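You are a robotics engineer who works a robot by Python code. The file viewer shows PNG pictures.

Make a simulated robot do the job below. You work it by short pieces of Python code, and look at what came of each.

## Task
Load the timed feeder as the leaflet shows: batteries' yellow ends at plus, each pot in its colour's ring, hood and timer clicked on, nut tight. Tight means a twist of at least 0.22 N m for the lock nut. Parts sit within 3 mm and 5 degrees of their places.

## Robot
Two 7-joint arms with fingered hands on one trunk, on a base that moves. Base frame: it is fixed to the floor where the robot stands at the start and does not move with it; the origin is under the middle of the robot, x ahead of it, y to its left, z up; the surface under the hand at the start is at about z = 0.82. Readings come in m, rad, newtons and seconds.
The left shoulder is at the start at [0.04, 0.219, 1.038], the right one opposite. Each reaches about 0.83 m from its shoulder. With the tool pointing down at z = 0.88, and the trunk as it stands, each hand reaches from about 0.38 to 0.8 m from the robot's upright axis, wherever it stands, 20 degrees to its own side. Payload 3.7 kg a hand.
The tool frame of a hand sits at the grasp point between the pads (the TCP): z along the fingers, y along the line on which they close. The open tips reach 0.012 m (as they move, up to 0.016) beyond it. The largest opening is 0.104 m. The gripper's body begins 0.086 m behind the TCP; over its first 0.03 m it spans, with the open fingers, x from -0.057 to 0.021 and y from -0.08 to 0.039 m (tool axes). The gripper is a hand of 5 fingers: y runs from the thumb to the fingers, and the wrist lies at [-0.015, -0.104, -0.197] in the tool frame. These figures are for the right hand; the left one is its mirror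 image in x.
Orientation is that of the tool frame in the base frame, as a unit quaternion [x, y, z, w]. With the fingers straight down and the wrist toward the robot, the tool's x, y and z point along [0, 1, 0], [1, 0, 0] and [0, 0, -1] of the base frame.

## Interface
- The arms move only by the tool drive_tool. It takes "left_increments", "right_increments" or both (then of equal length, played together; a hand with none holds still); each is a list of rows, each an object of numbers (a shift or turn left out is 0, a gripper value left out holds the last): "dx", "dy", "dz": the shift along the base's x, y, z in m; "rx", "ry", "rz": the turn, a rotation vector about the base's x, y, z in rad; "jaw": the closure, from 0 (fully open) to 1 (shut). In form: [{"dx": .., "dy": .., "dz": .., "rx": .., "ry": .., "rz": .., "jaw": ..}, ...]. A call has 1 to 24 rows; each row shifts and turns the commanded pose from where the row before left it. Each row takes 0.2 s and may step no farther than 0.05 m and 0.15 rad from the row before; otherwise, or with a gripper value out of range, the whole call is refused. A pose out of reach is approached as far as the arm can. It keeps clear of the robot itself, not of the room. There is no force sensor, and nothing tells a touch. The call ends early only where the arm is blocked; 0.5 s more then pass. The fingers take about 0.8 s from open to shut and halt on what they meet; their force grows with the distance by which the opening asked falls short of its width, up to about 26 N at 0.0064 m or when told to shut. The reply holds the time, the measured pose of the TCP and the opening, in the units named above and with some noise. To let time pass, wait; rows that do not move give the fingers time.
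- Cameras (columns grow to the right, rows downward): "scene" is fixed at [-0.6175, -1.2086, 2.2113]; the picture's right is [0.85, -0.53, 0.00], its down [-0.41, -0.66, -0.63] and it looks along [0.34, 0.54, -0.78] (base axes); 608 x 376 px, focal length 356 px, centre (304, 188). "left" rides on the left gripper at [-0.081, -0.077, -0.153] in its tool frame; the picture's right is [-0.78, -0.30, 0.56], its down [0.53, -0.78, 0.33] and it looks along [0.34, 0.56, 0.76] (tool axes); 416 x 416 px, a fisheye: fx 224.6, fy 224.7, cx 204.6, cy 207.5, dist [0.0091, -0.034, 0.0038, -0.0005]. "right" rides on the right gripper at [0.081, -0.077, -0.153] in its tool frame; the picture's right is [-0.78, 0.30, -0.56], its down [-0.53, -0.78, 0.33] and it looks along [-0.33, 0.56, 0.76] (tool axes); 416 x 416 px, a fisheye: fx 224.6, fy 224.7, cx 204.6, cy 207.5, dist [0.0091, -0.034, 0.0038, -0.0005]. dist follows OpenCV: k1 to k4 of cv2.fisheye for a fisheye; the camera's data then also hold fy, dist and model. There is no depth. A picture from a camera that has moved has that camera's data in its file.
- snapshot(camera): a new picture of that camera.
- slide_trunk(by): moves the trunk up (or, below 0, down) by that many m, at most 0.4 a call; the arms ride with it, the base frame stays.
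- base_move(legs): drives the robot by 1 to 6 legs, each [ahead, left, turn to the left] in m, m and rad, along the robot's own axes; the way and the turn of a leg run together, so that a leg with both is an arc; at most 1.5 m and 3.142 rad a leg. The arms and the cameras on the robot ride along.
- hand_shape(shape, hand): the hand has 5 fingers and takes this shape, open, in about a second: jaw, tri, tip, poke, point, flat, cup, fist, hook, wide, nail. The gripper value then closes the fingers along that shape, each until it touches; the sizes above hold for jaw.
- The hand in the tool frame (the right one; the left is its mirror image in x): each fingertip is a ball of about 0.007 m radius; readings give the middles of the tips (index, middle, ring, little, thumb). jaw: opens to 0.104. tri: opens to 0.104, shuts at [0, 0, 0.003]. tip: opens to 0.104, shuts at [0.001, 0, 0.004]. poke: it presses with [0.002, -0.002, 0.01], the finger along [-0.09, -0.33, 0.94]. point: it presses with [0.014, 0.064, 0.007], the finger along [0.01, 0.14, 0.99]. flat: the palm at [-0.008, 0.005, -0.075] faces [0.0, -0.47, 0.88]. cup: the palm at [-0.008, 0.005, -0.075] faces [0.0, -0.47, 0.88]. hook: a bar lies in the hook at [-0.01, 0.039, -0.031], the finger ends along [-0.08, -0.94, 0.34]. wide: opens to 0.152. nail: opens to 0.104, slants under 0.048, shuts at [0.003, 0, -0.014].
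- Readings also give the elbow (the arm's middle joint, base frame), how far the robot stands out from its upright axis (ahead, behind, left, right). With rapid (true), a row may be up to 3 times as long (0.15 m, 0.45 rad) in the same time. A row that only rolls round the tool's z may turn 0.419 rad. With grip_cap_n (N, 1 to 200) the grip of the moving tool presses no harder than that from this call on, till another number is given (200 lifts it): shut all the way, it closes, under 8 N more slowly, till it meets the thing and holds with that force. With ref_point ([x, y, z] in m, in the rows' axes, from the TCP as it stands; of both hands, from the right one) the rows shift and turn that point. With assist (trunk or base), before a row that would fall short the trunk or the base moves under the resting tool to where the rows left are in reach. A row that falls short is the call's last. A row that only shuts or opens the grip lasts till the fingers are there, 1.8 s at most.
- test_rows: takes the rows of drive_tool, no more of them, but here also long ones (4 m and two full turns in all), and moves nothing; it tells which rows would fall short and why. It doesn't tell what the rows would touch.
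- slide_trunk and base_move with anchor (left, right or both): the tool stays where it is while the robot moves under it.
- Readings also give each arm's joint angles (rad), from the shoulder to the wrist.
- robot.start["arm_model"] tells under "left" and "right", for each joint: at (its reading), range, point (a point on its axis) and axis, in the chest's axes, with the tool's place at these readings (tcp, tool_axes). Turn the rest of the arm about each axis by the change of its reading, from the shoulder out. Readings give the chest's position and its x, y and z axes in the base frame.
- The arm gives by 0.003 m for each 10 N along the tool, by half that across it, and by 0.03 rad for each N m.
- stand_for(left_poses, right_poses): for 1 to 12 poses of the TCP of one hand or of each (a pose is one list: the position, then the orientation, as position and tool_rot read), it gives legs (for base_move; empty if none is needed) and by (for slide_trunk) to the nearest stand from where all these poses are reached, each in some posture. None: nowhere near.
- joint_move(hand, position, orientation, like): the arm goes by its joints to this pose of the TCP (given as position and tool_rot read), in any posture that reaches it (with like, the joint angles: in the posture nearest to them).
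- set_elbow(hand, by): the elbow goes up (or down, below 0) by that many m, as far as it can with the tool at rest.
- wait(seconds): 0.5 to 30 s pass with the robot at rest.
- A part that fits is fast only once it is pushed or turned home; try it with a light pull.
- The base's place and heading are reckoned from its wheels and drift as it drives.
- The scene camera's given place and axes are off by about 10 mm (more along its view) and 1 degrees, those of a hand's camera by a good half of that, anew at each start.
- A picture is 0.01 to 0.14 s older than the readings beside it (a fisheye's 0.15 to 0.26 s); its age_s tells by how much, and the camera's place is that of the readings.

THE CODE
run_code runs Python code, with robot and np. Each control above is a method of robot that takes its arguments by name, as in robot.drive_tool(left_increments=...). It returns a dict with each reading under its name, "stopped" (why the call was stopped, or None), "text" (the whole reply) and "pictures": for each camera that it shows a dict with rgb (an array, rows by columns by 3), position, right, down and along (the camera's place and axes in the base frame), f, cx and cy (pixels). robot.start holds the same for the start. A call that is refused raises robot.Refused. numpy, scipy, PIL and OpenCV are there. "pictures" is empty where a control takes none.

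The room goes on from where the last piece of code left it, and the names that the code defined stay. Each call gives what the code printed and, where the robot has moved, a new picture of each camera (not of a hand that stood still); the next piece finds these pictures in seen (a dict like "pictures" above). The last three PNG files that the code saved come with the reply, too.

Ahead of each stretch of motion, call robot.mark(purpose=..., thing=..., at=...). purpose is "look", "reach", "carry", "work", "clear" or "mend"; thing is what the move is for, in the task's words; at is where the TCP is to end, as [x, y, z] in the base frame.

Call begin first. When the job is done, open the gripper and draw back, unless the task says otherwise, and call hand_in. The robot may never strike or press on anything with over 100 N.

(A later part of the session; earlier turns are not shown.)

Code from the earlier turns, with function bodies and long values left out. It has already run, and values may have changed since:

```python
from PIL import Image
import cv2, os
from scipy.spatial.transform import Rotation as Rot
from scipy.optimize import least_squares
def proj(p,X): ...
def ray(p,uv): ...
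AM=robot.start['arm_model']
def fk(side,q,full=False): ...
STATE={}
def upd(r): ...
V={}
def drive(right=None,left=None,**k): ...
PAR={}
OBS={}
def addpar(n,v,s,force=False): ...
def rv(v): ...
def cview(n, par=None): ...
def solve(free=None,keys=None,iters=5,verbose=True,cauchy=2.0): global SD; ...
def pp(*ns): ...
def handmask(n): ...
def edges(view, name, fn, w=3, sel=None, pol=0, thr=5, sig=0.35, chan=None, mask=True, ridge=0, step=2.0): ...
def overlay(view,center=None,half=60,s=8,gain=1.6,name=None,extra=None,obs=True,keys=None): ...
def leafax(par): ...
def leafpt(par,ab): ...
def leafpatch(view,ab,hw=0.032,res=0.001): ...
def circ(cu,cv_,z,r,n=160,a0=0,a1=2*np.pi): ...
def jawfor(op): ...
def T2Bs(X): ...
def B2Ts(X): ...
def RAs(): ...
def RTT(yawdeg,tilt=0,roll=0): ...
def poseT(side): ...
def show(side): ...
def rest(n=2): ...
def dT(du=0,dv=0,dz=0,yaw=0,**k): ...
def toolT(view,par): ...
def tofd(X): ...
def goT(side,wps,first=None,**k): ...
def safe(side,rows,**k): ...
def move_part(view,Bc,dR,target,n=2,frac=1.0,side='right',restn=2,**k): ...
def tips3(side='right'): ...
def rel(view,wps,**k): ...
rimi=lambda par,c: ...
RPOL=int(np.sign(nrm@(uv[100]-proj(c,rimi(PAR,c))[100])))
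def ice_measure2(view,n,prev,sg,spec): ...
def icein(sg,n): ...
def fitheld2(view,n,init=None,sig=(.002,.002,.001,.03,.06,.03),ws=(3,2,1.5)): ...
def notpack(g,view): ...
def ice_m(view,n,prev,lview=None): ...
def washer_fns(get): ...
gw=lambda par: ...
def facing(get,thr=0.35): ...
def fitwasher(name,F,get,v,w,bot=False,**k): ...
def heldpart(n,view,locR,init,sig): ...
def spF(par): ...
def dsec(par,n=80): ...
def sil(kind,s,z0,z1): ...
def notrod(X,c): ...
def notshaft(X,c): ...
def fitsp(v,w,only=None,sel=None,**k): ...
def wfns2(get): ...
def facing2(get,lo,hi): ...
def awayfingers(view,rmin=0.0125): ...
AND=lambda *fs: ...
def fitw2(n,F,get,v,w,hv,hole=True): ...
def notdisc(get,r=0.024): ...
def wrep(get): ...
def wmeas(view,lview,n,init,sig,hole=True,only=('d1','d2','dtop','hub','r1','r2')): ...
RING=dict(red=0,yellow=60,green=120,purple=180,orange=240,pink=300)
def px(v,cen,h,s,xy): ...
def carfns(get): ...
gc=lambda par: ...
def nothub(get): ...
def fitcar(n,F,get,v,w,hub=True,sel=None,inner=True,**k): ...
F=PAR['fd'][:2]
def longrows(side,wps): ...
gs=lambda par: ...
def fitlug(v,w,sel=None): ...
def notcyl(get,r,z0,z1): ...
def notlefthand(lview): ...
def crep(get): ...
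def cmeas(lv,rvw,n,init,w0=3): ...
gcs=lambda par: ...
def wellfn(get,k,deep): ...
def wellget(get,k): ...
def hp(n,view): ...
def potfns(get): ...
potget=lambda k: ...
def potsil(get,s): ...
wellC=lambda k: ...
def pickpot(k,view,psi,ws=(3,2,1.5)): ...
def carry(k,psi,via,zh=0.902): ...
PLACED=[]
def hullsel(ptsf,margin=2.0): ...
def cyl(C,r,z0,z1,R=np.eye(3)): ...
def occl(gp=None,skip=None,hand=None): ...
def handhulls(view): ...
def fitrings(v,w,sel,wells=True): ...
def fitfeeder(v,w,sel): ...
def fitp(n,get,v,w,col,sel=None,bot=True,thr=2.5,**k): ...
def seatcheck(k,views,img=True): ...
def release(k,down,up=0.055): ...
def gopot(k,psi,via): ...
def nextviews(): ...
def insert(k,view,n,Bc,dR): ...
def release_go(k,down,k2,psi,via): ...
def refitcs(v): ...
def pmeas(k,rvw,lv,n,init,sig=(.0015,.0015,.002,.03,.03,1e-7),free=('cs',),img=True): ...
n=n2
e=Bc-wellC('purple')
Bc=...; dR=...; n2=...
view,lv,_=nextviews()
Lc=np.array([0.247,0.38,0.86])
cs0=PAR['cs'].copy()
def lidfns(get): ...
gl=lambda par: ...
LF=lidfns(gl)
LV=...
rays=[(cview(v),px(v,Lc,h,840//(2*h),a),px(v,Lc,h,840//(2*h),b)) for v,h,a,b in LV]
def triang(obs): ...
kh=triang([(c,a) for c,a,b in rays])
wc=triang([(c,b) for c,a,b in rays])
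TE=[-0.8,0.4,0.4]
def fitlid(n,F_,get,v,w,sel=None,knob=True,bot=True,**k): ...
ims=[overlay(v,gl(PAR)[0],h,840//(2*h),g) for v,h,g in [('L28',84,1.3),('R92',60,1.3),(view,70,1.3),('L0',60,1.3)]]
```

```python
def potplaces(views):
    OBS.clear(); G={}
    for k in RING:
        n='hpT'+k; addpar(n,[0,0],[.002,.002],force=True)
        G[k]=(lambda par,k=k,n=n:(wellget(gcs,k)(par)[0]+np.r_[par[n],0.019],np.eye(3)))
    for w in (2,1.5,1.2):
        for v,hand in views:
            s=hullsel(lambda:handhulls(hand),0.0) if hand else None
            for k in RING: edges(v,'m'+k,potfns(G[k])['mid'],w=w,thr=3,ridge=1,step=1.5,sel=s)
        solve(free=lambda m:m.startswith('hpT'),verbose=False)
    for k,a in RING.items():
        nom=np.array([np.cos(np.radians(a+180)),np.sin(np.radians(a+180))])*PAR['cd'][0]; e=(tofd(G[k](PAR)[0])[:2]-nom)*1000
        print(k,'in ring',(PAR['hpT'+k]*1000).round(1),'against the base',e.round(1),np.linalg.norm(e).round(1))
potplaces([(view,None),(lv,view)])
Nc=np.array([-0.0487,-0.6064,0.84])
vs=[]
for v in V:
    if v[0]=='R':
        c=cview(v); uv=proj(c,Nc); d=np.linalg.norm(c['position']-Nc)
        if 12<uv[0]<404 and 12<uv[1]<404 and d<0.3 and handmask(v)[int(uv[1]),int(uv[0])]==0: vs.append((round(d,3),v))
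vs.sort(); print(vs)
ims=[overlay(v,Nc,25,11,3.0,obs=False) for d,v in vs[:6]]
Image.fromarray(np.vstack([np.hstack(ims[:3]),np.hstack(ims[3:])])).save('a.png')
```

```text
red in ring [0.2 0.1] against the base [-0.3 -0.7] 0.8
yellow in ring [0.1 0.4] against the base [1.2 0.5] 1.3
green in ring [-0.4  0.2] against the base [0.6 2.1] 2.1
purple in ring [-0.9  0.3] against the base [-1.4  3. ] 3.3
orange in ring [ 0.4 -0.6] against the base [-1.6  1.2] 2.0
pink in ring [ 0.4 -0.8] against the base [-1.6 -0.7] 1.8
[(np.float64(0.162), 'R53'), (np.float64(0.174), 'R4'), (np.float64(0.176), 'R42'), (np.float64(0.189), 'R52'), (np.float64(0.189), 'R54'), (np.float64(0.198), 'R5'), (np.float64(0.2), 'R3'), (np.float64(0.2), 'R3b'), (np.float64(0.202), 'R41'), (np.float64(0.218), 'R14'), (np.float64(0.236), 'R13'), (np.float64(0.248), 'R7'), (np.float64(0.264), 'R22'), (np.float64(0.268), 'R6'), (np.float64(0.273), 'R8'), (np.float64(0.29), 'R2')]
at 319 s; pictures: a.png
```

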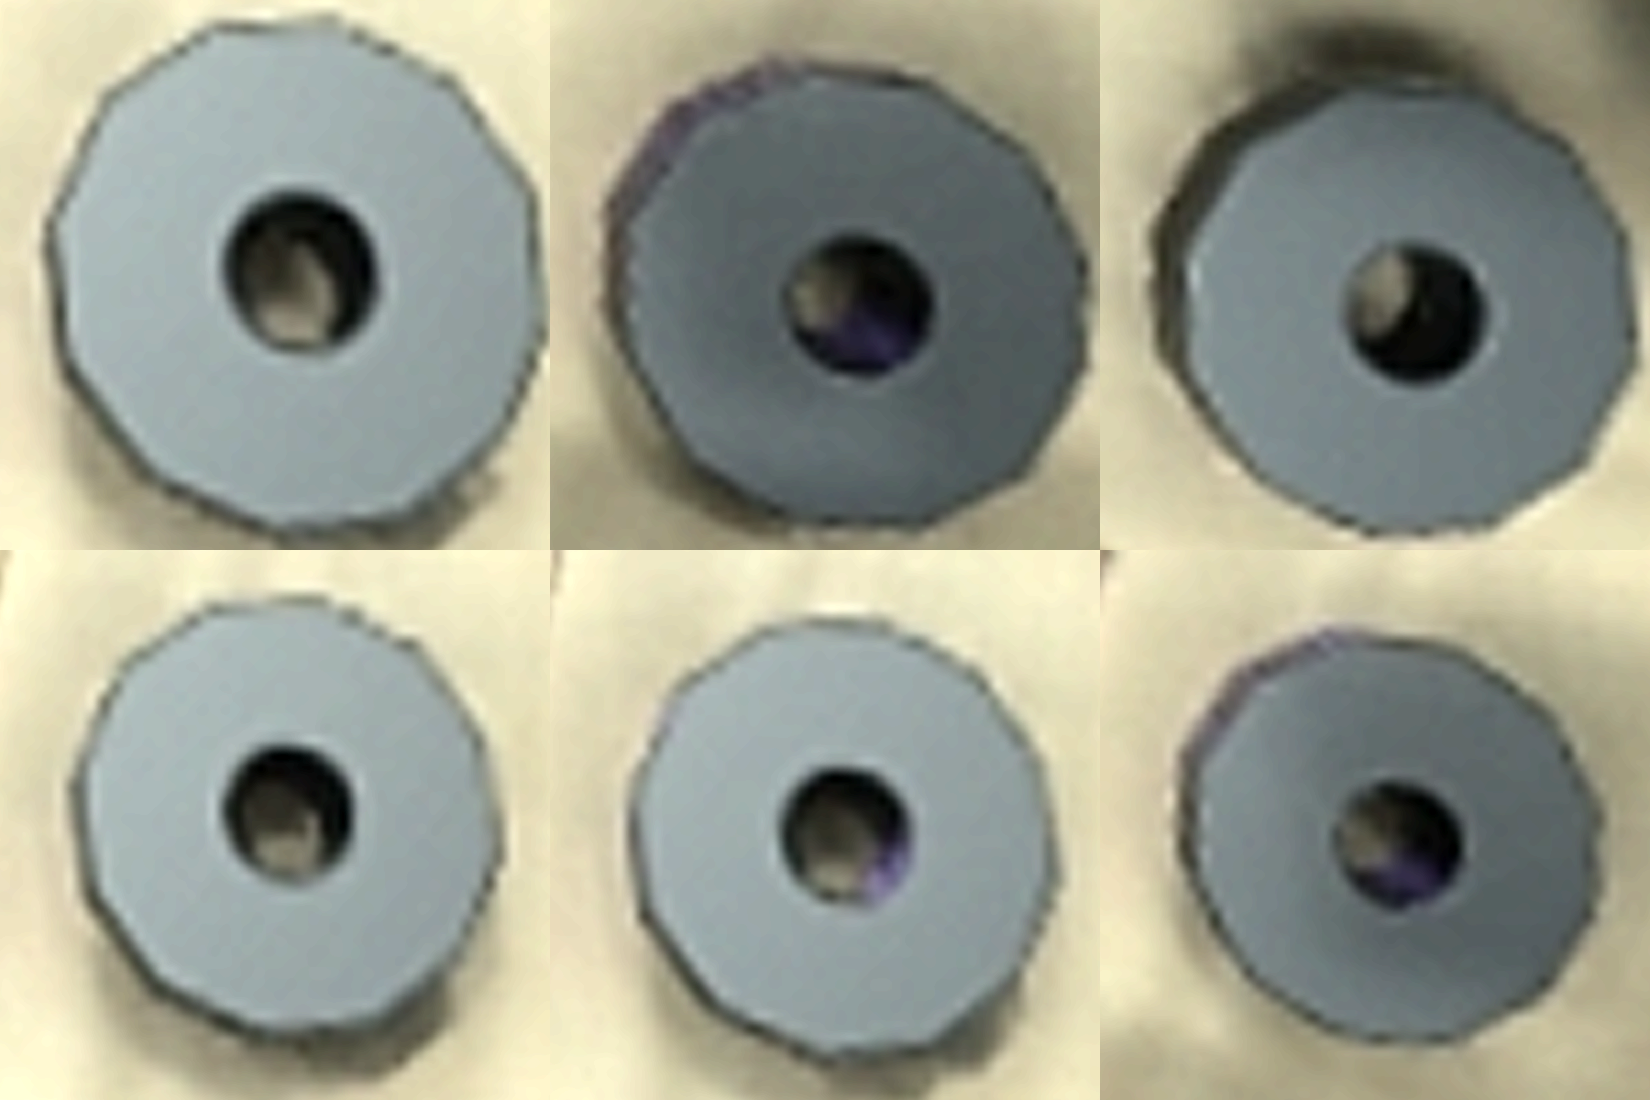

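```python
Pp=wellC('purple')+np.r_[PAR['hpTpurple'],0]; P,R=toolT(view,PAR); dirn=np.array([np.cos(np.radians(94)),np.sin(np.radians(94)),0])
tt=np.array([0.0,-0.0305,0.003])
B0=np.r_[(Pp+0.0375*dirn)[:2],0.8835]; Pn=B0-R@tt; print(Pp,Pn)
robot.mark(purpose='mend',thing='purple pot',at=T2Bs(Pn).tolist())
rows=rel(view,[(Pn[0]-0.004,Pn[1]-0.004,0.925,R),(Pn[0],Pn[1],0.903,R),(Pn[0],Pn[1],Pn[2],R)],vmax=0.025,jaw={0:jawfor(0.045)})
r=safe('right',rows+rest(2)); print(tips3())
def thumbrep():
    view,lv,_=nextviews(); OBS.clear(); addpar('cs',PAR['cs'].copy(),[.001,.001,.03,.0002,.003,.003],force=True)
    for w in (3,2,1.5):
        for v,h in ((view,None),(lv,view)): fitfeeder(v,w,occl(hand=h))
        solve(free=lambda m:m in('cs','vn_'+view,'vn_'+lv),verbose=False)
    pp('cs'); potplaces([(view,None),(lv,view)])
    P,R=toolT(view,PAR); B=P+R@V[view]['tips'][4]; Pp=wellC('purple')+np.r_[PAR['hpTpurple'],0]
    print('thumb ball - pot',((B-Pp)*1000).round(1),np.hypot(*(B-Pp)[:2])*1000); return view,lv,B,Pp
view,lv,B,Pp=thumbrep()
overlay(view,(170,290),90,6,1.3,name='a.png',obs=False)
```

```text
[ 5.20990116e-02 -8.15622411e-04  8.70647189e-01] [0.07895525 0.04474348 0.88551962]
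right T [ 81.   45.2 885.9] yaw 15.60 z-axis [-0.0328  0.0018] open 0.0454 q [1.401, -0.192, -1.47, 0.773, 0.803, -1.257, 1.173] elbow [-0.097 -0.283  1.099] chest 1.1492 t 320.6
[[9.3, 30.2, 3.1], [-8.7, 29.8, 3.7], [0.1, -31.1, 3.1]]
cs [-5.000e-01  1.200e+00  2.320e+01  8.704e+02 -4.000e-01 -5.000e-01] +- [0.1 0.1 0.8 0.1 1.7 1.8]
red in ring [ 0.6 -0. ] against the base [ 0.2 -0.6] 0.6
yellow in ring [0.  0.7] against the base [1.  1.1] 1.5
green in ring [-0.4  0.6] against the base [0.6 2.7] 2.7
purple in ring [ 0.2 -1.9] against the base [-0.4  0.9] 1.0
orange in ring [ 0.1 -0.4] against the base [-1.8  1.5] 2.4
pink in ring [ 0.4 -0.8] against the base [-1.5 -0.5] 1.6
thumb ball - pot [-3.6 38.9 13.5] 39.09704340287418
at 321 s; pictures: scene, right, a.png
```

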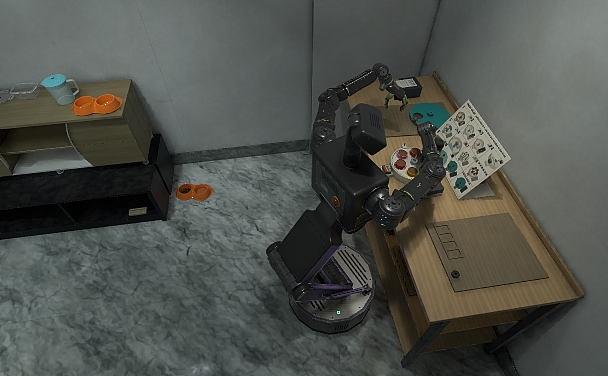

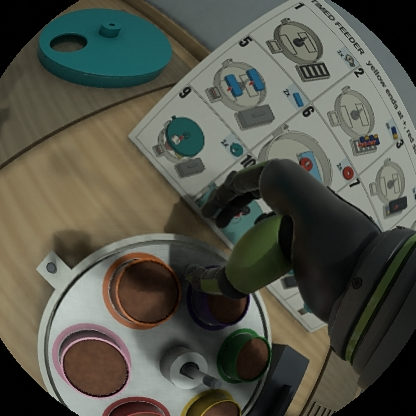

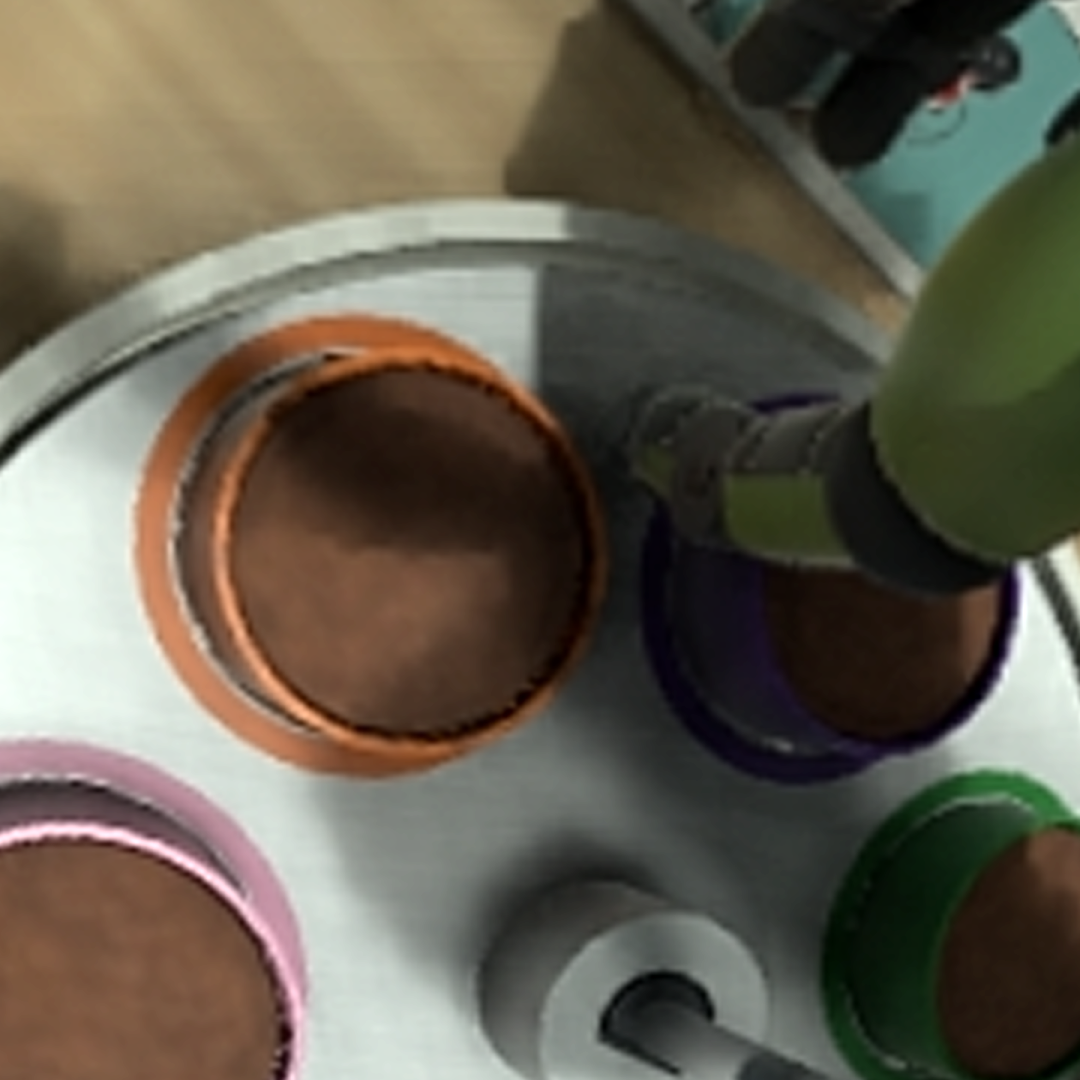

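```python
r=drive(right=[dT(0.0002,-0.0035,0),dT(0.0002,-0.0027,0)]+rest(2)); print(tips3())
view,lv,B,Pp=thumbrep(); print((B-wellC('purple'))*1000)
```

```text
right T [ 81.   40.5 885.9] yaw 15.67 z-axis [-0.0319  0.0018] open 0.0454 q [1.424, -0.161, -1.513, 0.822, 0.843, -1.258, 1.203] elbow [-0.089 -0.292  1.103] chest 1.1466 t 321.6
[[9.3, 30.2, 3.1], [-8.7, 29.8, 3.7], [0.1, -31.1, 3.1]]
cs [-4.000e-01  1.100e+00  2.350e+01  8.703e+02 -4.000e-01  1.000e-01] +- [0.1 0.1 0.8 0.1 1.7 1.7]
red in ring [0.6 0.1] against the base [ 0.2 -0.5] 0.5
yellow in ring [-0.   0.6] against the base [1.1 0.9] 1.4
green in ring [-1.   0.6] against the base [0.  2.6] 2.6
purple in ring [ 0.1 -1.9] against the base [-0.4  0.9] 1.0
orange in ring [ 0.1 -0.4] against the base [-1.8  1.5] 2.3
pink in ring [ 0.4 -0.8] against the base [-1.5 -0.5] 1.6
thumb ball - pot [-3.3 33.1 13.1] 33.22586577780361
[-3.12067249 31.20330019 13.05094776]
at 322 s; pictures: scene, right
```

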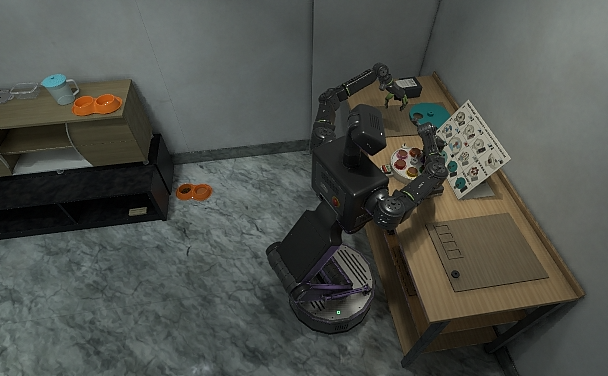

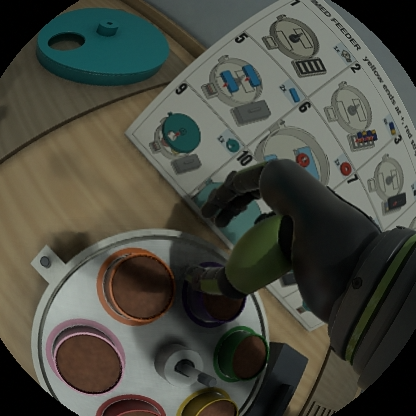

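```python
r=drive(right=[dT(0.0001,-0.0023,0)]+rest(2)); print(tips3())
view,lv,B,Pp=thumbrep(); print((B-wellC('purple'))*1000)
```

```text
right T [ 81.8  37.6 886.3] yaw 15.69 z-axis [-0.0339  0.0019] open 0.0455 q [1.424, -0.152, -1.51, 0.833, 0.843, -1.262, 1.201] elbow [-0.087 -0.29   1.1  ] chest 1.1467 t 322.2
[[9.3, 30.2, 3.1], [-8.7, 29.8, 3.7], [0.5, -30.9, 2.8]]
cs [-3.000e-01  1.000e+00  1.280e+01  8.703e+02  0.000e+00  3.000e-01] +- [0.1 0.1 0.8 0.1 1.7 1.8]
red in ring [0.5 0.2] against the base [0.1 0.3] 0.3
yellow in ring [0.1 0.6] against the base [0.6 1.1] 1.3
green in ring [-0.8  0.3] against the base [-0.3  1.8] 1.9
purple in ring [ 0.1 -2. ] against the base [-0.3 -0.1] 0.3
orange in ring [ 0.1 -0.5] against the base [-1.1  1. ] 1.5
pink in ring [ 0.4 -0.8] against the base [-0.8 -0.3] 0.8
thumb ball - pot [-2.5 32.9 14.8] 32.96116468077231
[-2.39577209 30.87562531 14.75057193]
at 322 s; pictures: scene
```

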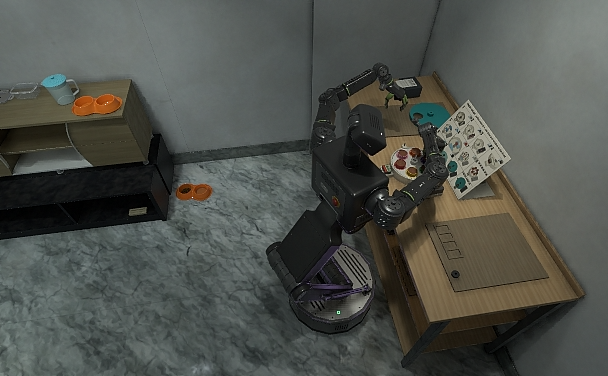

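```python
print({k:v for k,v in STATE.items() if 'fingertips' not in k}); pp('stand0','stand1')
for j in robot.start['arm_model']['right']['joints'] if 'joints' in robot.start['arm_model']['right'] else [robot.start['arm_model']['right']]: print(j)
```

```text
{'stopped': None, 't': 322.2, 'left_position': [0.5769, -0.1521, 1.0118], 'left_tool_rot': [0.915, 0.405, -0.001, -0.001], 'left_opening': 0.0585, 'left_shape': 'tri', 'left_joint angles': [1.358, 0.932, -0.958, 1.196, 1.609, -1.372, -0.539], 'left_elbow': [0.232, -0.0485, 1.1166], 'right_position': [0.6202, -0.4209, 0.8869], 'right_tool_rot': [0.746, 0.666, -0.007, -0.016], 'right_opening': 0.0455, 'right_shape': 'tri', 'right_joint angles': [1.424, -0.152, -1.51, 0.833, 0.843, -1.262, 1.201], 'right_elbow': [0.3395, -0.6609, 1.1004], 'trunk travel left (down, up)': [-0.385, 0.086], 'robot x, y, heading': [-0.007, -0.5089, -0.004], 'stands out': [0.694, 0.353, 0.54, 0.278], 'chest position': [-0.0063, -0.5081, 1.1467], 'chest axes': [[1.0, -0.0005, -0.0031], [0.0005, 1.0, -0.0023], [0.0031, 0.0023, 1.0]], 'arm_model': {'left': {'at': [1.7078, 0.18535, -1.03358, 1.60291, 1.04091, -1.96559, 1.17146], 'range': [[-1.15192, 2.96706], [-0.40143, 2.56563], [-2.56563, 2.56563], [0.03491, 2.51327], [-2.86234, 2.86234], [-2.00713, 2.00713], [-3.00197, 3.00197]], 'point': [[0.0391, 0.1526, 0.0003], [0.0391, 0.2211, 0.0002], [0.1317, 0.2387, 0.013], [0.3496, 0.2628, 0.0536], [0.3743, 0.1864, 0.1058], [0.3853, 0.0174, 0.2105], [0.4184, 0.0173, 0.1666]], 'axis': [[0.0, -1.0, 0.0019], [-0.1375, 0.0019, 0.9905], [-0.9735, -0.1845, -0.1348], [0.2115, -0.5047, -0.837], [-0.0552, 0.8488, -0.5258], [-0.7351, -0.3909, -0.5539], [-0.6025, 0.0021, 0.7981]], 'slides': [False, False, False, False, False, False, False], 'tcp': [0.4899, 0.0019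, 0.0134], 'tool_axes': [[-0.0005, 1.0, -0.003], [1.0, 0.0005, 0.0009], [0.0009, -0.003, -1.0]]}, 'right': {'at': [0.41853, 1.59645, 0.40736, 2.10487, 1.68389, -1.71339, 0.54978], 'range': [[-1.15192, 2.96706], [-0.40143, 2.56563], [-2.56563, 2.56563], [0.03491, 2.51327], [-2.86234, 2.86234], [-2.00713, 2.00713], [-3.00197, 3.00197]], 'point': [[0.0391, -0.1486, 0.0009], [0.0391, -0.2171, 0.001], [0.0381, -0.3123, 0.0035], [0.0493, -0.534, 0.0238], [0.1112, -0.5025, 0.0898], [0.2283, -0.3992, 0.2134], [0.2614, -0.3993, 0.1695]], 'axis': [[0.0, -1.0, 0.0019], [-0.9133, -0.0008, -0.4073], [-0.0104, -0.9996, 0.0253], [-0.7357, 0.0248, 0.6768], [0.5882, 0.5188, 0.6204], [0.4166, -0.8519, 0.3174], [0.6025, -0.0027, -0.7981]], 'slides': [False, False, False, False, False, False, False], 'tcp': [0.3329, -0.3848, 0.0162], 'tool_axes': [[0.0004, 1.0, -0.003], [1.0, -0.0004, 0.0008], [0.0008, -0.003, -1.0]]}}, "left joints allow a turn about the tool's z of": [0.698, -2.967], "right joints allow a turn about the tool's z of": [0.349, -1.222]}
stand0 [ 5.1 -5.6 -2.5] +- 
stand1 [0. 0. 0.] +- 
{'at': [0.41853, 1.59645, 0.40736, 2.10487, 1.68389, -1.71339, 0.54978], 'range': [[-1.15192, 2.96706], [-0.40143, 2.56563], [-2.56563, 2.56563], [0.03491, 2.51327], [-2.86234, 2.86234], [-2.00713, 2.00713], [-3.00197, 3.00197]], 'point': [[0.0391, -0.1486, 0.0009], [0.0391, -0.2171, 0.001], [0.0381, -0.3123, 0.0035], [0.0493, -0.534, 0.0238], [0.1112, -0.5025, 0.0898], [0.2283, -0.3992, 0.2134], [0.2614, -0.3993, 0.1695]], 'axis': [[0.0, -1.0, 0.0019], [-0.9133, -0.0008, -0.4073], [-0.0104, -0.9996, 0.0253], [-0.7357, 0.0248, 0.6768], [0.5882, 0.5188, 0.6204], [0.4166, -0.8519, 0.3174], [0.6025, -0.0027, -0.7981]], 'slides': [False, False, False, False, False, False, False], 'tcp': [0.3329, -0.3848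, 0.0162], 'tool_axes': [[0.0004, 1.0, -0.003], [1.0, -0.0004, 0.0008], [0.0008, -0.003, -1.0]]}
at 322 s; pictures: none, as the robot has not moved
```

```python
def chestpose(ax,h,PT,RTm,cz=1.147):
    Rh=rv([0,0,np.radians(h)]); return Rh.T@(np.array(PT)-np.array([ax[0],ax[1],cz])),Rh.T@RTm
def ikc(side,P,R,q0):
    lo,hi=np.array(AM[side]['range']).T
    def f(q):
        p,r,pts=fk(side,q,True); marg=np.minimum(q-lo,hi-q)
        return np.r_[(p-P)*10,Rot.from_matrix(r@R.T).as_rotvec()*2,0.05*np.maximum(0,0.4-marg),0.01*(q-q0),0.1*max(0,-0.09-pts[3][2])]
    s=least_squares(f,np.clip(q0,lo+1e-3,hi-1e-3),bounds=(lo,hi),max_nfev=80)
    return s.x,np.linalg.norm(s.fun[:6]),np.minimum(s.x-lo,hi-s.x).min(),fk(side,s.x,True)[2][3]
print(B2Ts([-0.007,-0.5089,0]))
for ax,h in (((-0.465,0.0),0),((-0.465,-0.06),0),((-0.465,-0.05),8),((-0.465,0.03),8)):
    out=[]
    for sg in (1,-1):
        q=np.array([1.45,0.3,-1.5,1.6,0.9,-1.4,1.3])
        for ps in np.arange(20,20+sg*170,sg*10):
            q,e,m,el=ikc('right',*chestpose(ax,h,[F[0],F[1],0.925],RTT(ps)),q)
            if e>0.01 or m<0.1: break
            last=(int(ps),q.round(2).tolist(),round(el[2],3))
        out.append(last)
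    ql,e,m,el=ikc('left',*chestpose(ax,h,[0.218,0.356,0.868],RTT(10)),np.array(STATE['left_joint angles']))
    print(ax,h,out,'lid',round(e,4),ql.round(2))
```

```text
[-0.46549166 -0.28058104  0.        ]
(-0.465, 0.0) 0 [(180, [1.75, -0.01, -2.06, 0.96, 2.49, -1.73, -2.31], np.float64(0.048)), (-90, [1.97, -0.19, -2.2, 1.33, 2.0, -1.66, 2.84], np.float64(0.111))] lid 0.0001 [ 1.2   0.65 -1.08  0.95  0.91 -1.02  0.47]
(-0.465, -0.06) 0 [(180, [1.68, -0.21, -2.0, 0.7, 2.47, -1.81, -2.29], np.float64(0.026)), (-70, [1.88, -0.26, -2.04, 1.3, 1.74, -1.72, 2.65], np.float64(0.086))] lid 0.0001 [ 1.24  0.69 -1.1   0.8   1.04 -0.94  0.28]
(-0.465, -0.05) 8 [(180, [1.73, 0.07, -2.0, 1.02, 2.47, -1.68, -2.18], np.float64(0.043)), (-90, [1.98, -0.18, -2.24, 1.3, 2.08, -1.67, 2.9], np.float64(0.112))] lid 0.0001 [ 1.35  0.37 -1.2   0.47  1.14 -0.87  0.14]
(-0.465, 0.03) 8 [(180, [1.78, 0.31, -2.03, 1.25, 2.43, -1.65, -2.22], np.float64(0.056)), (-80, [2.04, 0.07, -2.24, 1.66, 1.88, -1.59, 2.86], np.float64(0.133))] lid 0.0001 [ 1.3   0.36 -1.18  0.73  0.93 -0.97  0.44]
at 322 s; pictures: none, as the robot has not moved
```

```python
P,R=poseT('right')
rows=[dT(0,0.003,0.001)]+goT('right',[(P[0]-0.002,P[1]+0.001,0.925,16),(0.075,0.0,0.965,20),(0.085,-0.17,0.99,55),(0.108,-0.355,0.99,90)],vmax=0.046,jaw={5:jawfor(0.048)})
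robot.mark(purpose='clear',thing='purple pot',at=T2Bs([0.108,-0.355,0.99]).tolist())
r=safe('right',rows+rest(2))
view,lv,_=nextviews(); refitcs(lv); potplaces([(lv,None)])
for k in ('purple','green'): seatcheck(k,[(view,None),(lv,None)],img=False)
overlay(lv,np.r_[F,0.88],70,8,1.1,name='a.png',obs=False); print(view,lv)
```

```text
right T [ 104.6 -349.7  990.1] yaw 89.98 z-axis [-0.0047  0.0071] open 0.0477 q [1.328, 1.052, -1.103, 1.536, 1.878, -1.333, -0.74] elbow [-0.089 -0.65   1.119] chest 1.1523 t 326.6
cs [-4.000e-01  9.000e-01  3.400e+00  8.703e+02 -2.000e-01 -7.000e-01] +- [0.1 0.2 1.5 0.2 1.7 1.7]
vn_L67 [ 0.5 -0.6  0.3 -0.7  1.6  1. ] +- [0.4 0.3 0.3 0.8 0.9 0.6]
red in ring [ 0.3 -0.1] against the base [-0.2  0.5] 0.5
yellow in ring [0.2 1. ] against the base [-0.   1.8] 1.8
green in ring [0.5 0.5] against the base [0.3 1.5] 1.5
purple in ring [ 1.1 -1.8] against the base [ 0.5 -0.7] 0.9
orange in ring [ 0.2 -0.7] against the base [-0.5  0.3] 0.6
pink in ring [ 0.2 -0.8] against the base [-0.5 -0.1] 0.5
purple top over well (mm), tilt (mrad) [ 0.8 -1.  19.5  0.6 -4.1]
green top over well (mm), tilt (mrad) [ -0.2  -0.1  19.8   1.7 -11.9]
R118 L67
at 327 s; pictures: scene, right, a.png
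```

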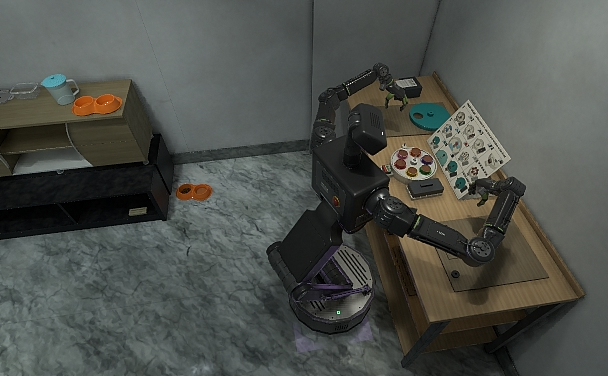

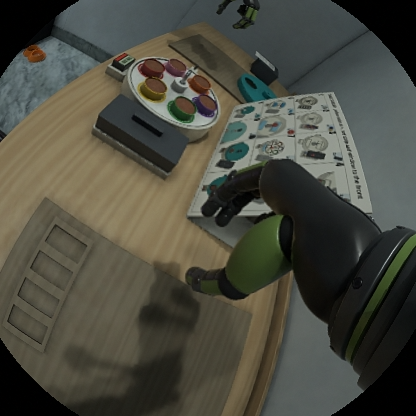

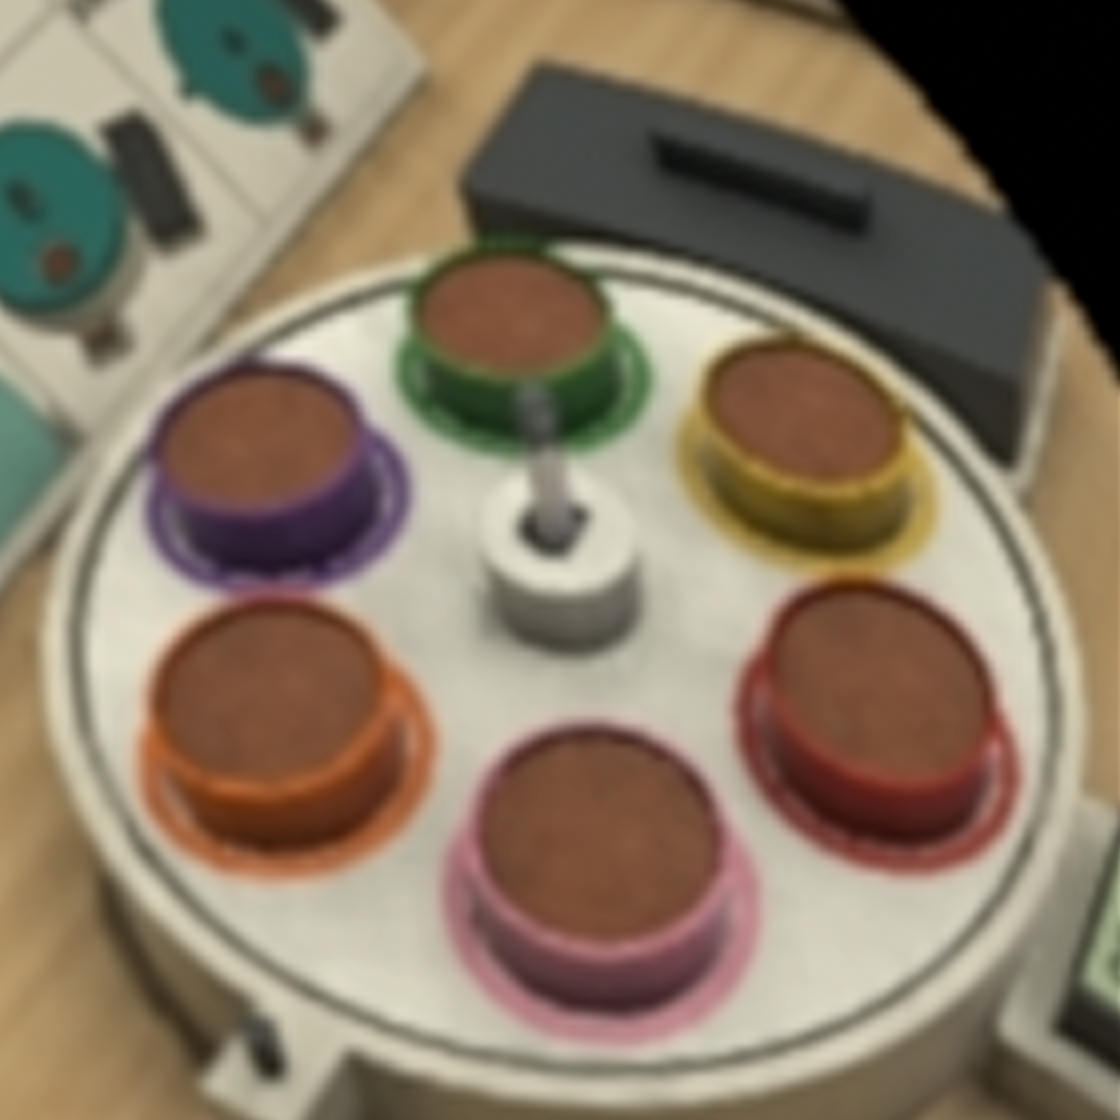

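```python
import inspect
sc=robot.snapshot(camera='scene')
p=sc['pictures']['scene']; Image.fromarray(cv2.resize(p['rgb'],None,fx=2,fy=2,interpolation=cv2.INTER_CUBIC)).save('a.png')
Image.fromarray(np.hstack([cv2.resize(V[v]['rgb'],None,fx=2,fy=2,interpolation=cv2.INTER_CUBIC) for v in ('L67','R118')])).save('b.png')
print([k for k in V if k.startswith('L')])
print([k for k in OBS][:10])
```

```text
['L0', 'L1', 'L2', 'L3', 'L4', 'L5', 'L6', 'L7', 'L8_0', 'L8_1', 'L8_2', 'L9', 'L10', 'L11', 'L12', 'L13', 'L14', 'L15', 'L16', 'L17', 'L18', 'L19', 'L20', 'L21', 'L22', 'L23', 'L24', 'L25', 'L26', 'L27', 'L28', 'L29', 'L30', 'L31', 'L32', 'L33', 'L34', 'L35', 'L36', 'L37', 'L38', 'L39', 'L40', 'L41', 'L42', 'L43', 'L44', 'L45', 'L46', 'L47', 'L48', 'L49', 'L50', 'L51', 'L52', 'L53', 'L54', 'L55', 'L56', 'L57', 'L58', 'L59', 'L60', 'L61', 'L62', 'L63', 'L64', 'L65', 'L66', 'L67']
[('R118', 'rored'), ('R118', 'royellow'), ('R118', 'rogreen'), ('R118', 'ropurple'), ('R118', 'rimo'), ('R118', 'lg1'), ('R118', 'lg2'), ('R118', 'lg3'), ('R118', 'lp0'), ('R118', 'lp1')]
at 327 s; pictures: a.png, b.png
```

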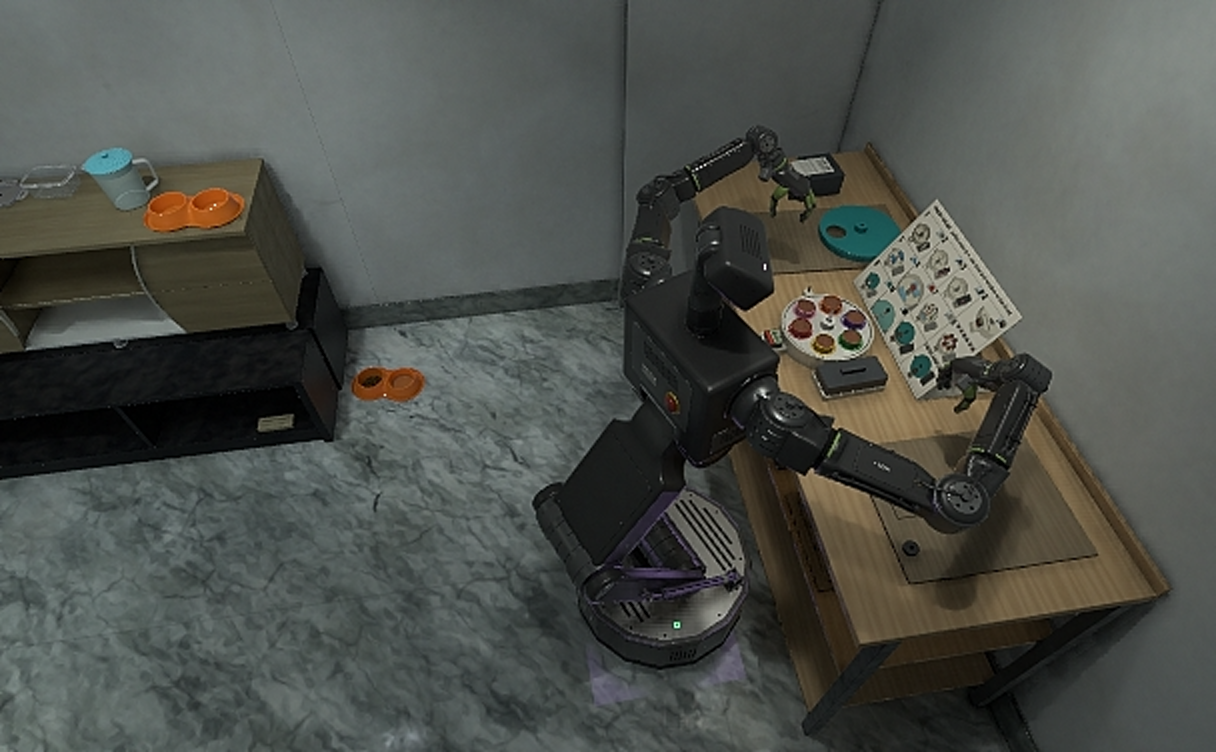

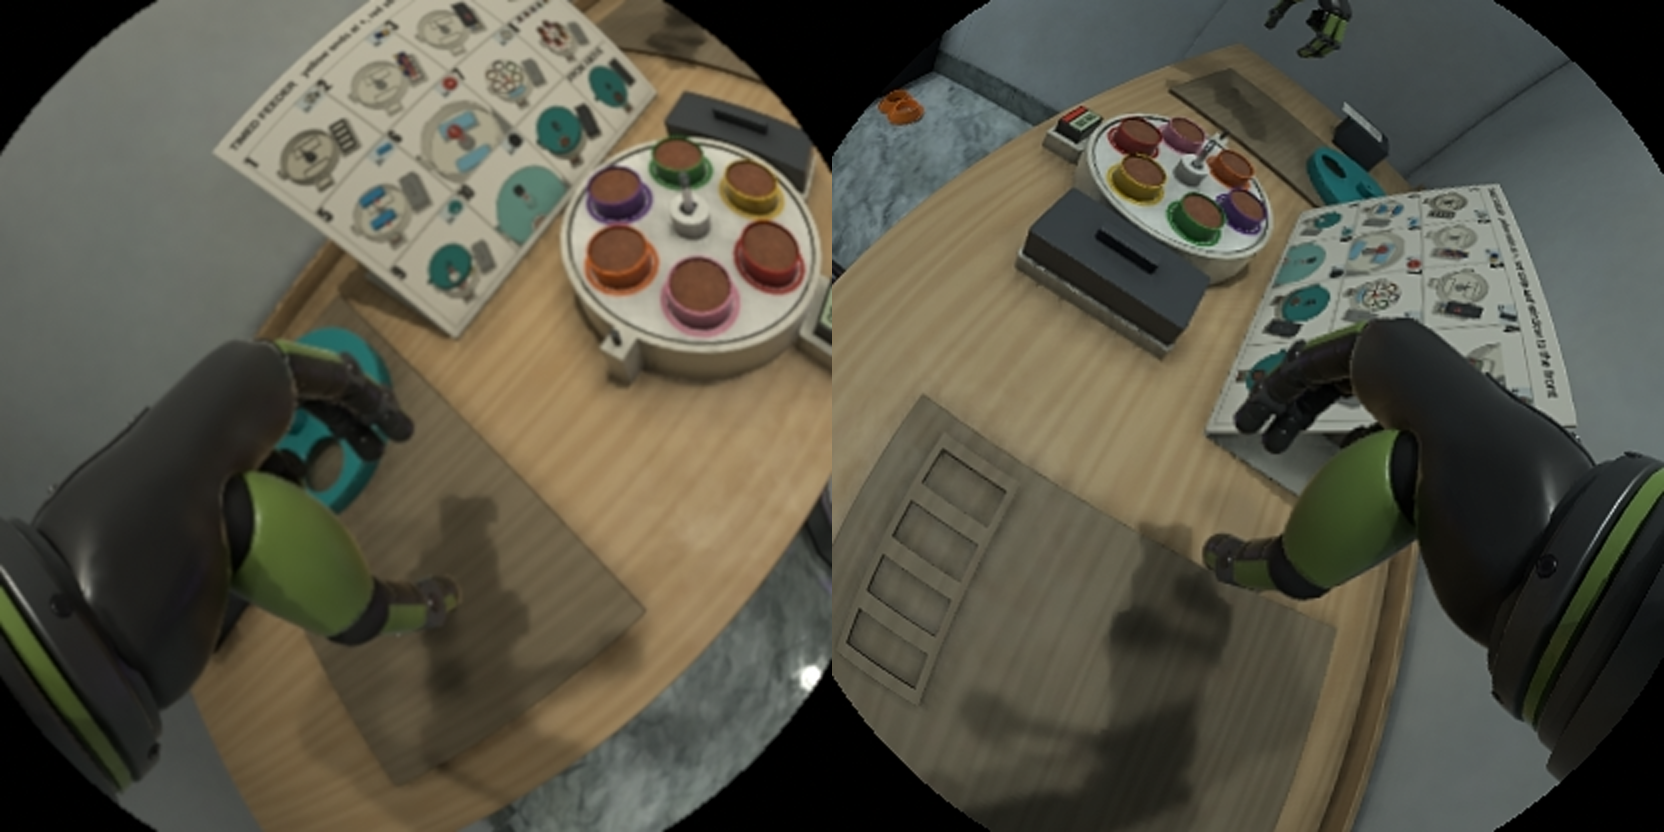

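```python
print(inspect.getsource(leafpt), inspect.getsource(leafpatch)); print(PAR['leaf'])
def leafimg(v,a0,a1,b0,b1,res=0.0003):
    A,B=np.meshgrid(np.arange(a0,a1,res),np.arange(b1,b0,-res))
    o=leafpt(PAR,np.array([0,0.])); ea=(leafpt(PAR,np.array([1.,0]))-o); eb=(leafpt(PAR,np.array([0,1.]))-o)
    X=o+A[...,None]*ea+B[...,None]*eb
    uv=proj(cview(v),X).astype(np.float32)
    return cv2.remap(V[v]['rgb'],uv[...,0],uv[...,1],cv2.INTER_CUBIC)
print(leafpt(PAR,np.array([0,0.])),leafpt(PAR,np.array([0.1,0.])),leafpt(PAR,np.array([0,0.1])))
```

```text
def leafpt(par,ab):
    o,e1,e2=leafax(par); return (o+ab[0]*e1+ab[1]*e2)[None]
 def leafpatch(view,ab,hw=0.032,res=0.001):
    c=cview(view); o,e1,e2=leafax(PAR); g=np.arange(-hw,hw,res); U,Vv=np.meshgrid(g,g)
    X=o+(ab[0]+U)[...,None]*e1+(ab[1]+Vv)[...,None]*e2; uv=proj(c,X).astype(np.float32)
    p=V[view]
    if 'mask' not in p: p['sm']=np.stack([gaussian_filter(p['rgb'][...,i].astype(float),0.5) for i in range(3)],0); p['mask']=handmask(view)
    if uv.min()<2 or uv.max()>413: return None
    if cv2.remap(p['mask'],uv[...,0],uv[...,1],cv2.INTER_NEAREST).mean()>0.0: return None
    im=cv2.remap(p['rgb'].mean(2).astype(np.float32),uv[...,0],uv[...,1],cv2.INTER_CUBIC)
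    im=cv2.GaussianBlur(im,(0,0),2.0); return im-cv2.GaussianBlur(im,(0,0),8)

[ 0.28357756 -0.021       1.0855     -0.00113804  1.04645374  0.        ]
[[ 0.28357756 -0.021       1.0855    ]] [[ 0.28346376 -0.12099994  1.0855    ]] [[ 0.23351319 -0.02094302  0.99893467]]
at 327 s; pictures: none, as the robot has not moved
```

```python
def leafimg(v,a0,a1,b0,b1,res=0.0003):
    A,B=np.meshgrid(np.arange(a0,a1,res),np.arange(b0,b1,res))
    o,e1,e2=leafax(PAR)
    X=o+A[...,None]*e1+B[...,None]*e2
    uv=proj(cview(v),X).astype(np.float32)
    return cv2.remap(V[v]['rgb'],uv[...,0],uv[...,1],cv2.INTER_CUBIC)
# choose the views with the best resolution on the bottom row
o,e1,e2=leafax(PAR)
for a in (-0.16,-0.05,0.05,0.16):
    X=o+a*e1+0.25*e2; sc=[]
    for v in V:
        if V[v]['cam']=='scene' or 'vn_'+v not in PAR: continue
        c=cview(v); uv=proj(c,np.array([X,X+0.01*e1,X+0.01*e2]))
        if uv.min()<30 or uv.max()>386: continue
        if 'mask' not in V[v]: continue
        if V[v]['mask'][int(uv[0,1])-15:int(uv[0,1])+15,int(uv[0,0])-15:int(uv[0,0])+15].any(): continue
        sc.append((abs(np.cross(uv[1]-uv[0],uv[2]-uv[0])).round(1),v))
    print(a,sorted(sc)[::-1][:6])
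    if a==-0.16: best=[]
    best.append([s[1] for s in sorted(sc)[::-1][:2]])
ims=[np.hstack([leafimg(b[k],a-0.06,a+0.06,0.19,0.30,0.0003)[:366,:400] for b,a in zip(best,(-0.16,-0.05,0.05,0.16))]) for k in (0,1)]
Image.fromarray(np.clip(np.vstack(ims)*1.3,0,255).astype(np.uint8)).save('a.png')
```

```text
-0.16 [(np.float64(82.9), 'R60'), (np.float64(81.3), 'R61'), (np.float64(81.2), 'R62'), (np.float64(81.1), 'R57'), (np.float64(81.0), 'R59'), (np.float64(80.8), 'R58')]
-0.05 [(np.float64(76.0), 'R60'), (np.float64(74.7), 'R59'), (np.float64(74.7), 'R58'), (np.float64(74.5), 'R57'), (np.float64(74.4), 'R56'), (np.float64(72.8), 'R61')]
0.05 [(np.float64(77.7), 'L36'), (np.float64(67.3), 'L35'), (np.float64(63.9), 'L34'), (np.float64(63.4), 'L33'), (np.float64(54.0), 'L32'), (np.float64(51.4), 'L31')]
0.16 [(np.float64(76.6), 'R11'), (np.float64(74.9), 'R10'), (np.float64(70.1), 'R9'), (np.float64(59.7), 'R15'), (np.float64(51.1), 'R34'), (np.float64(50.6), 'R106')]
at 327 s; pictures: a.png
```

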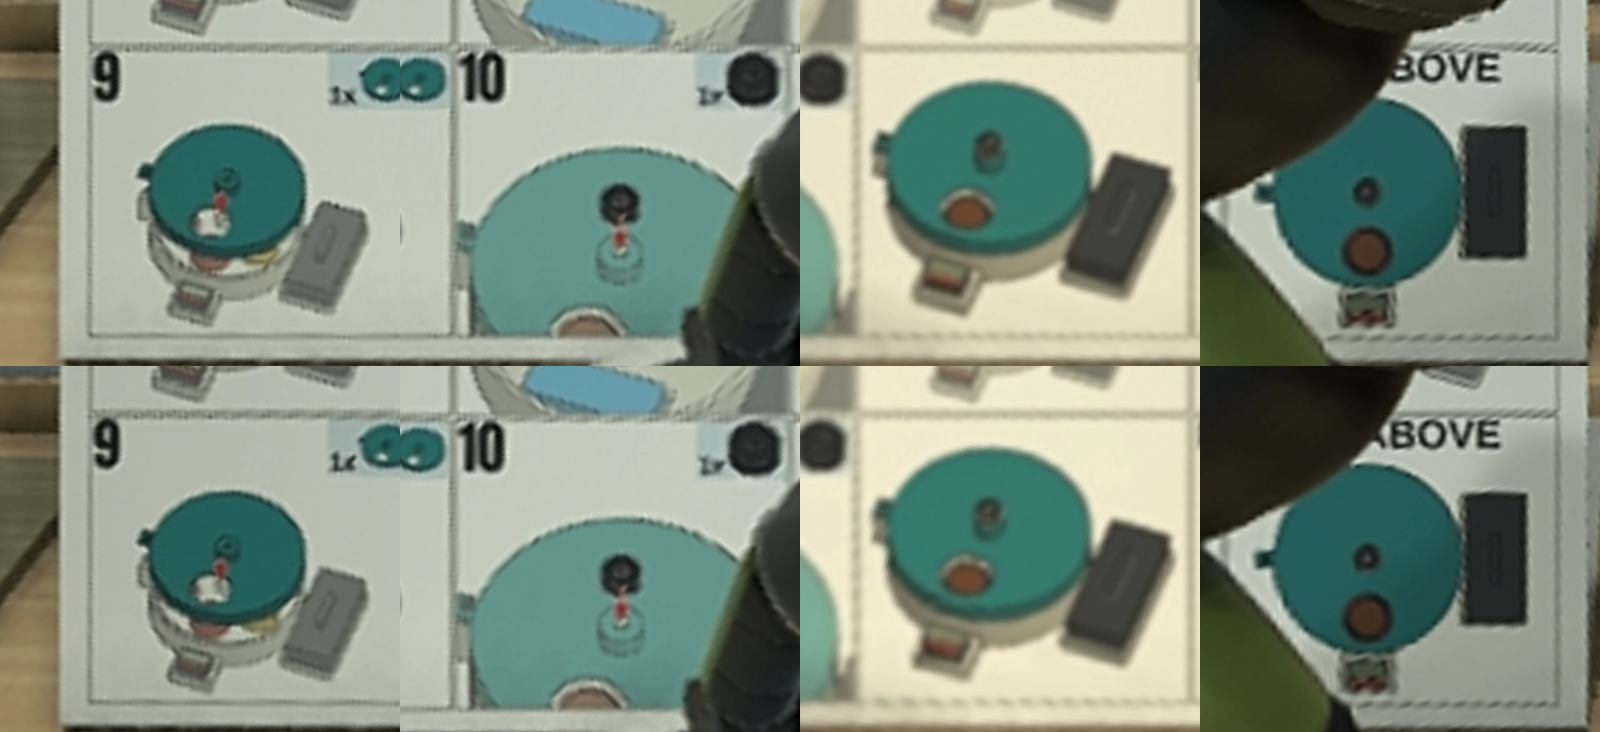

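```python
robot.mark(purpose='reach',thing='lid',at=[float(x) for x in T2Bs([0.118,0.356,1.012])])
r=robot.base_move(legs=[[0.054,0.277,-0.384]]); upd(r); print(r['stopped']); print(STATE['robot x, y, heading'])
STAND=2; addpar('stand2',np.zeros(3),[0.01,0.01,0.02])
show('right'); show('left')
rv_,lv_,_=nextviews(); print(rv_,lv_)
Image.fromarray(np.hstack([cv2.resize(V[v]['rgb'],None,fx=2,fy=2,interpolation=cv2.INTER_CUBIC) for v in (lv_,rv_)])).save('b.png')
```

```text
None
[0.0991, -0.2427, -0.385]
right T [  33.1 -273.   990.6] yaw 67.79 z-axis [-0.005   0.0065] open 0.0477 q [1.326, 1.051, -1.103, 1.534, 1.878, -1.333, -0.742] elbow [-0.262 -0.481  1.118] chest 1.1525 t 329.1
left T [ 115.6  362.1 1010.5] yaw -42.10 z-axis [-0.0056  0.003 ] open 0.0585 q [1.353, 0.935, -0.97, 1.19, 1.618, -1.358, -0.548] elbow [-0.232  0.471  1.121] chest 1.1525 t 329.1
R119 L68
at 329 s; pictures: scene, right, left, b.png
```

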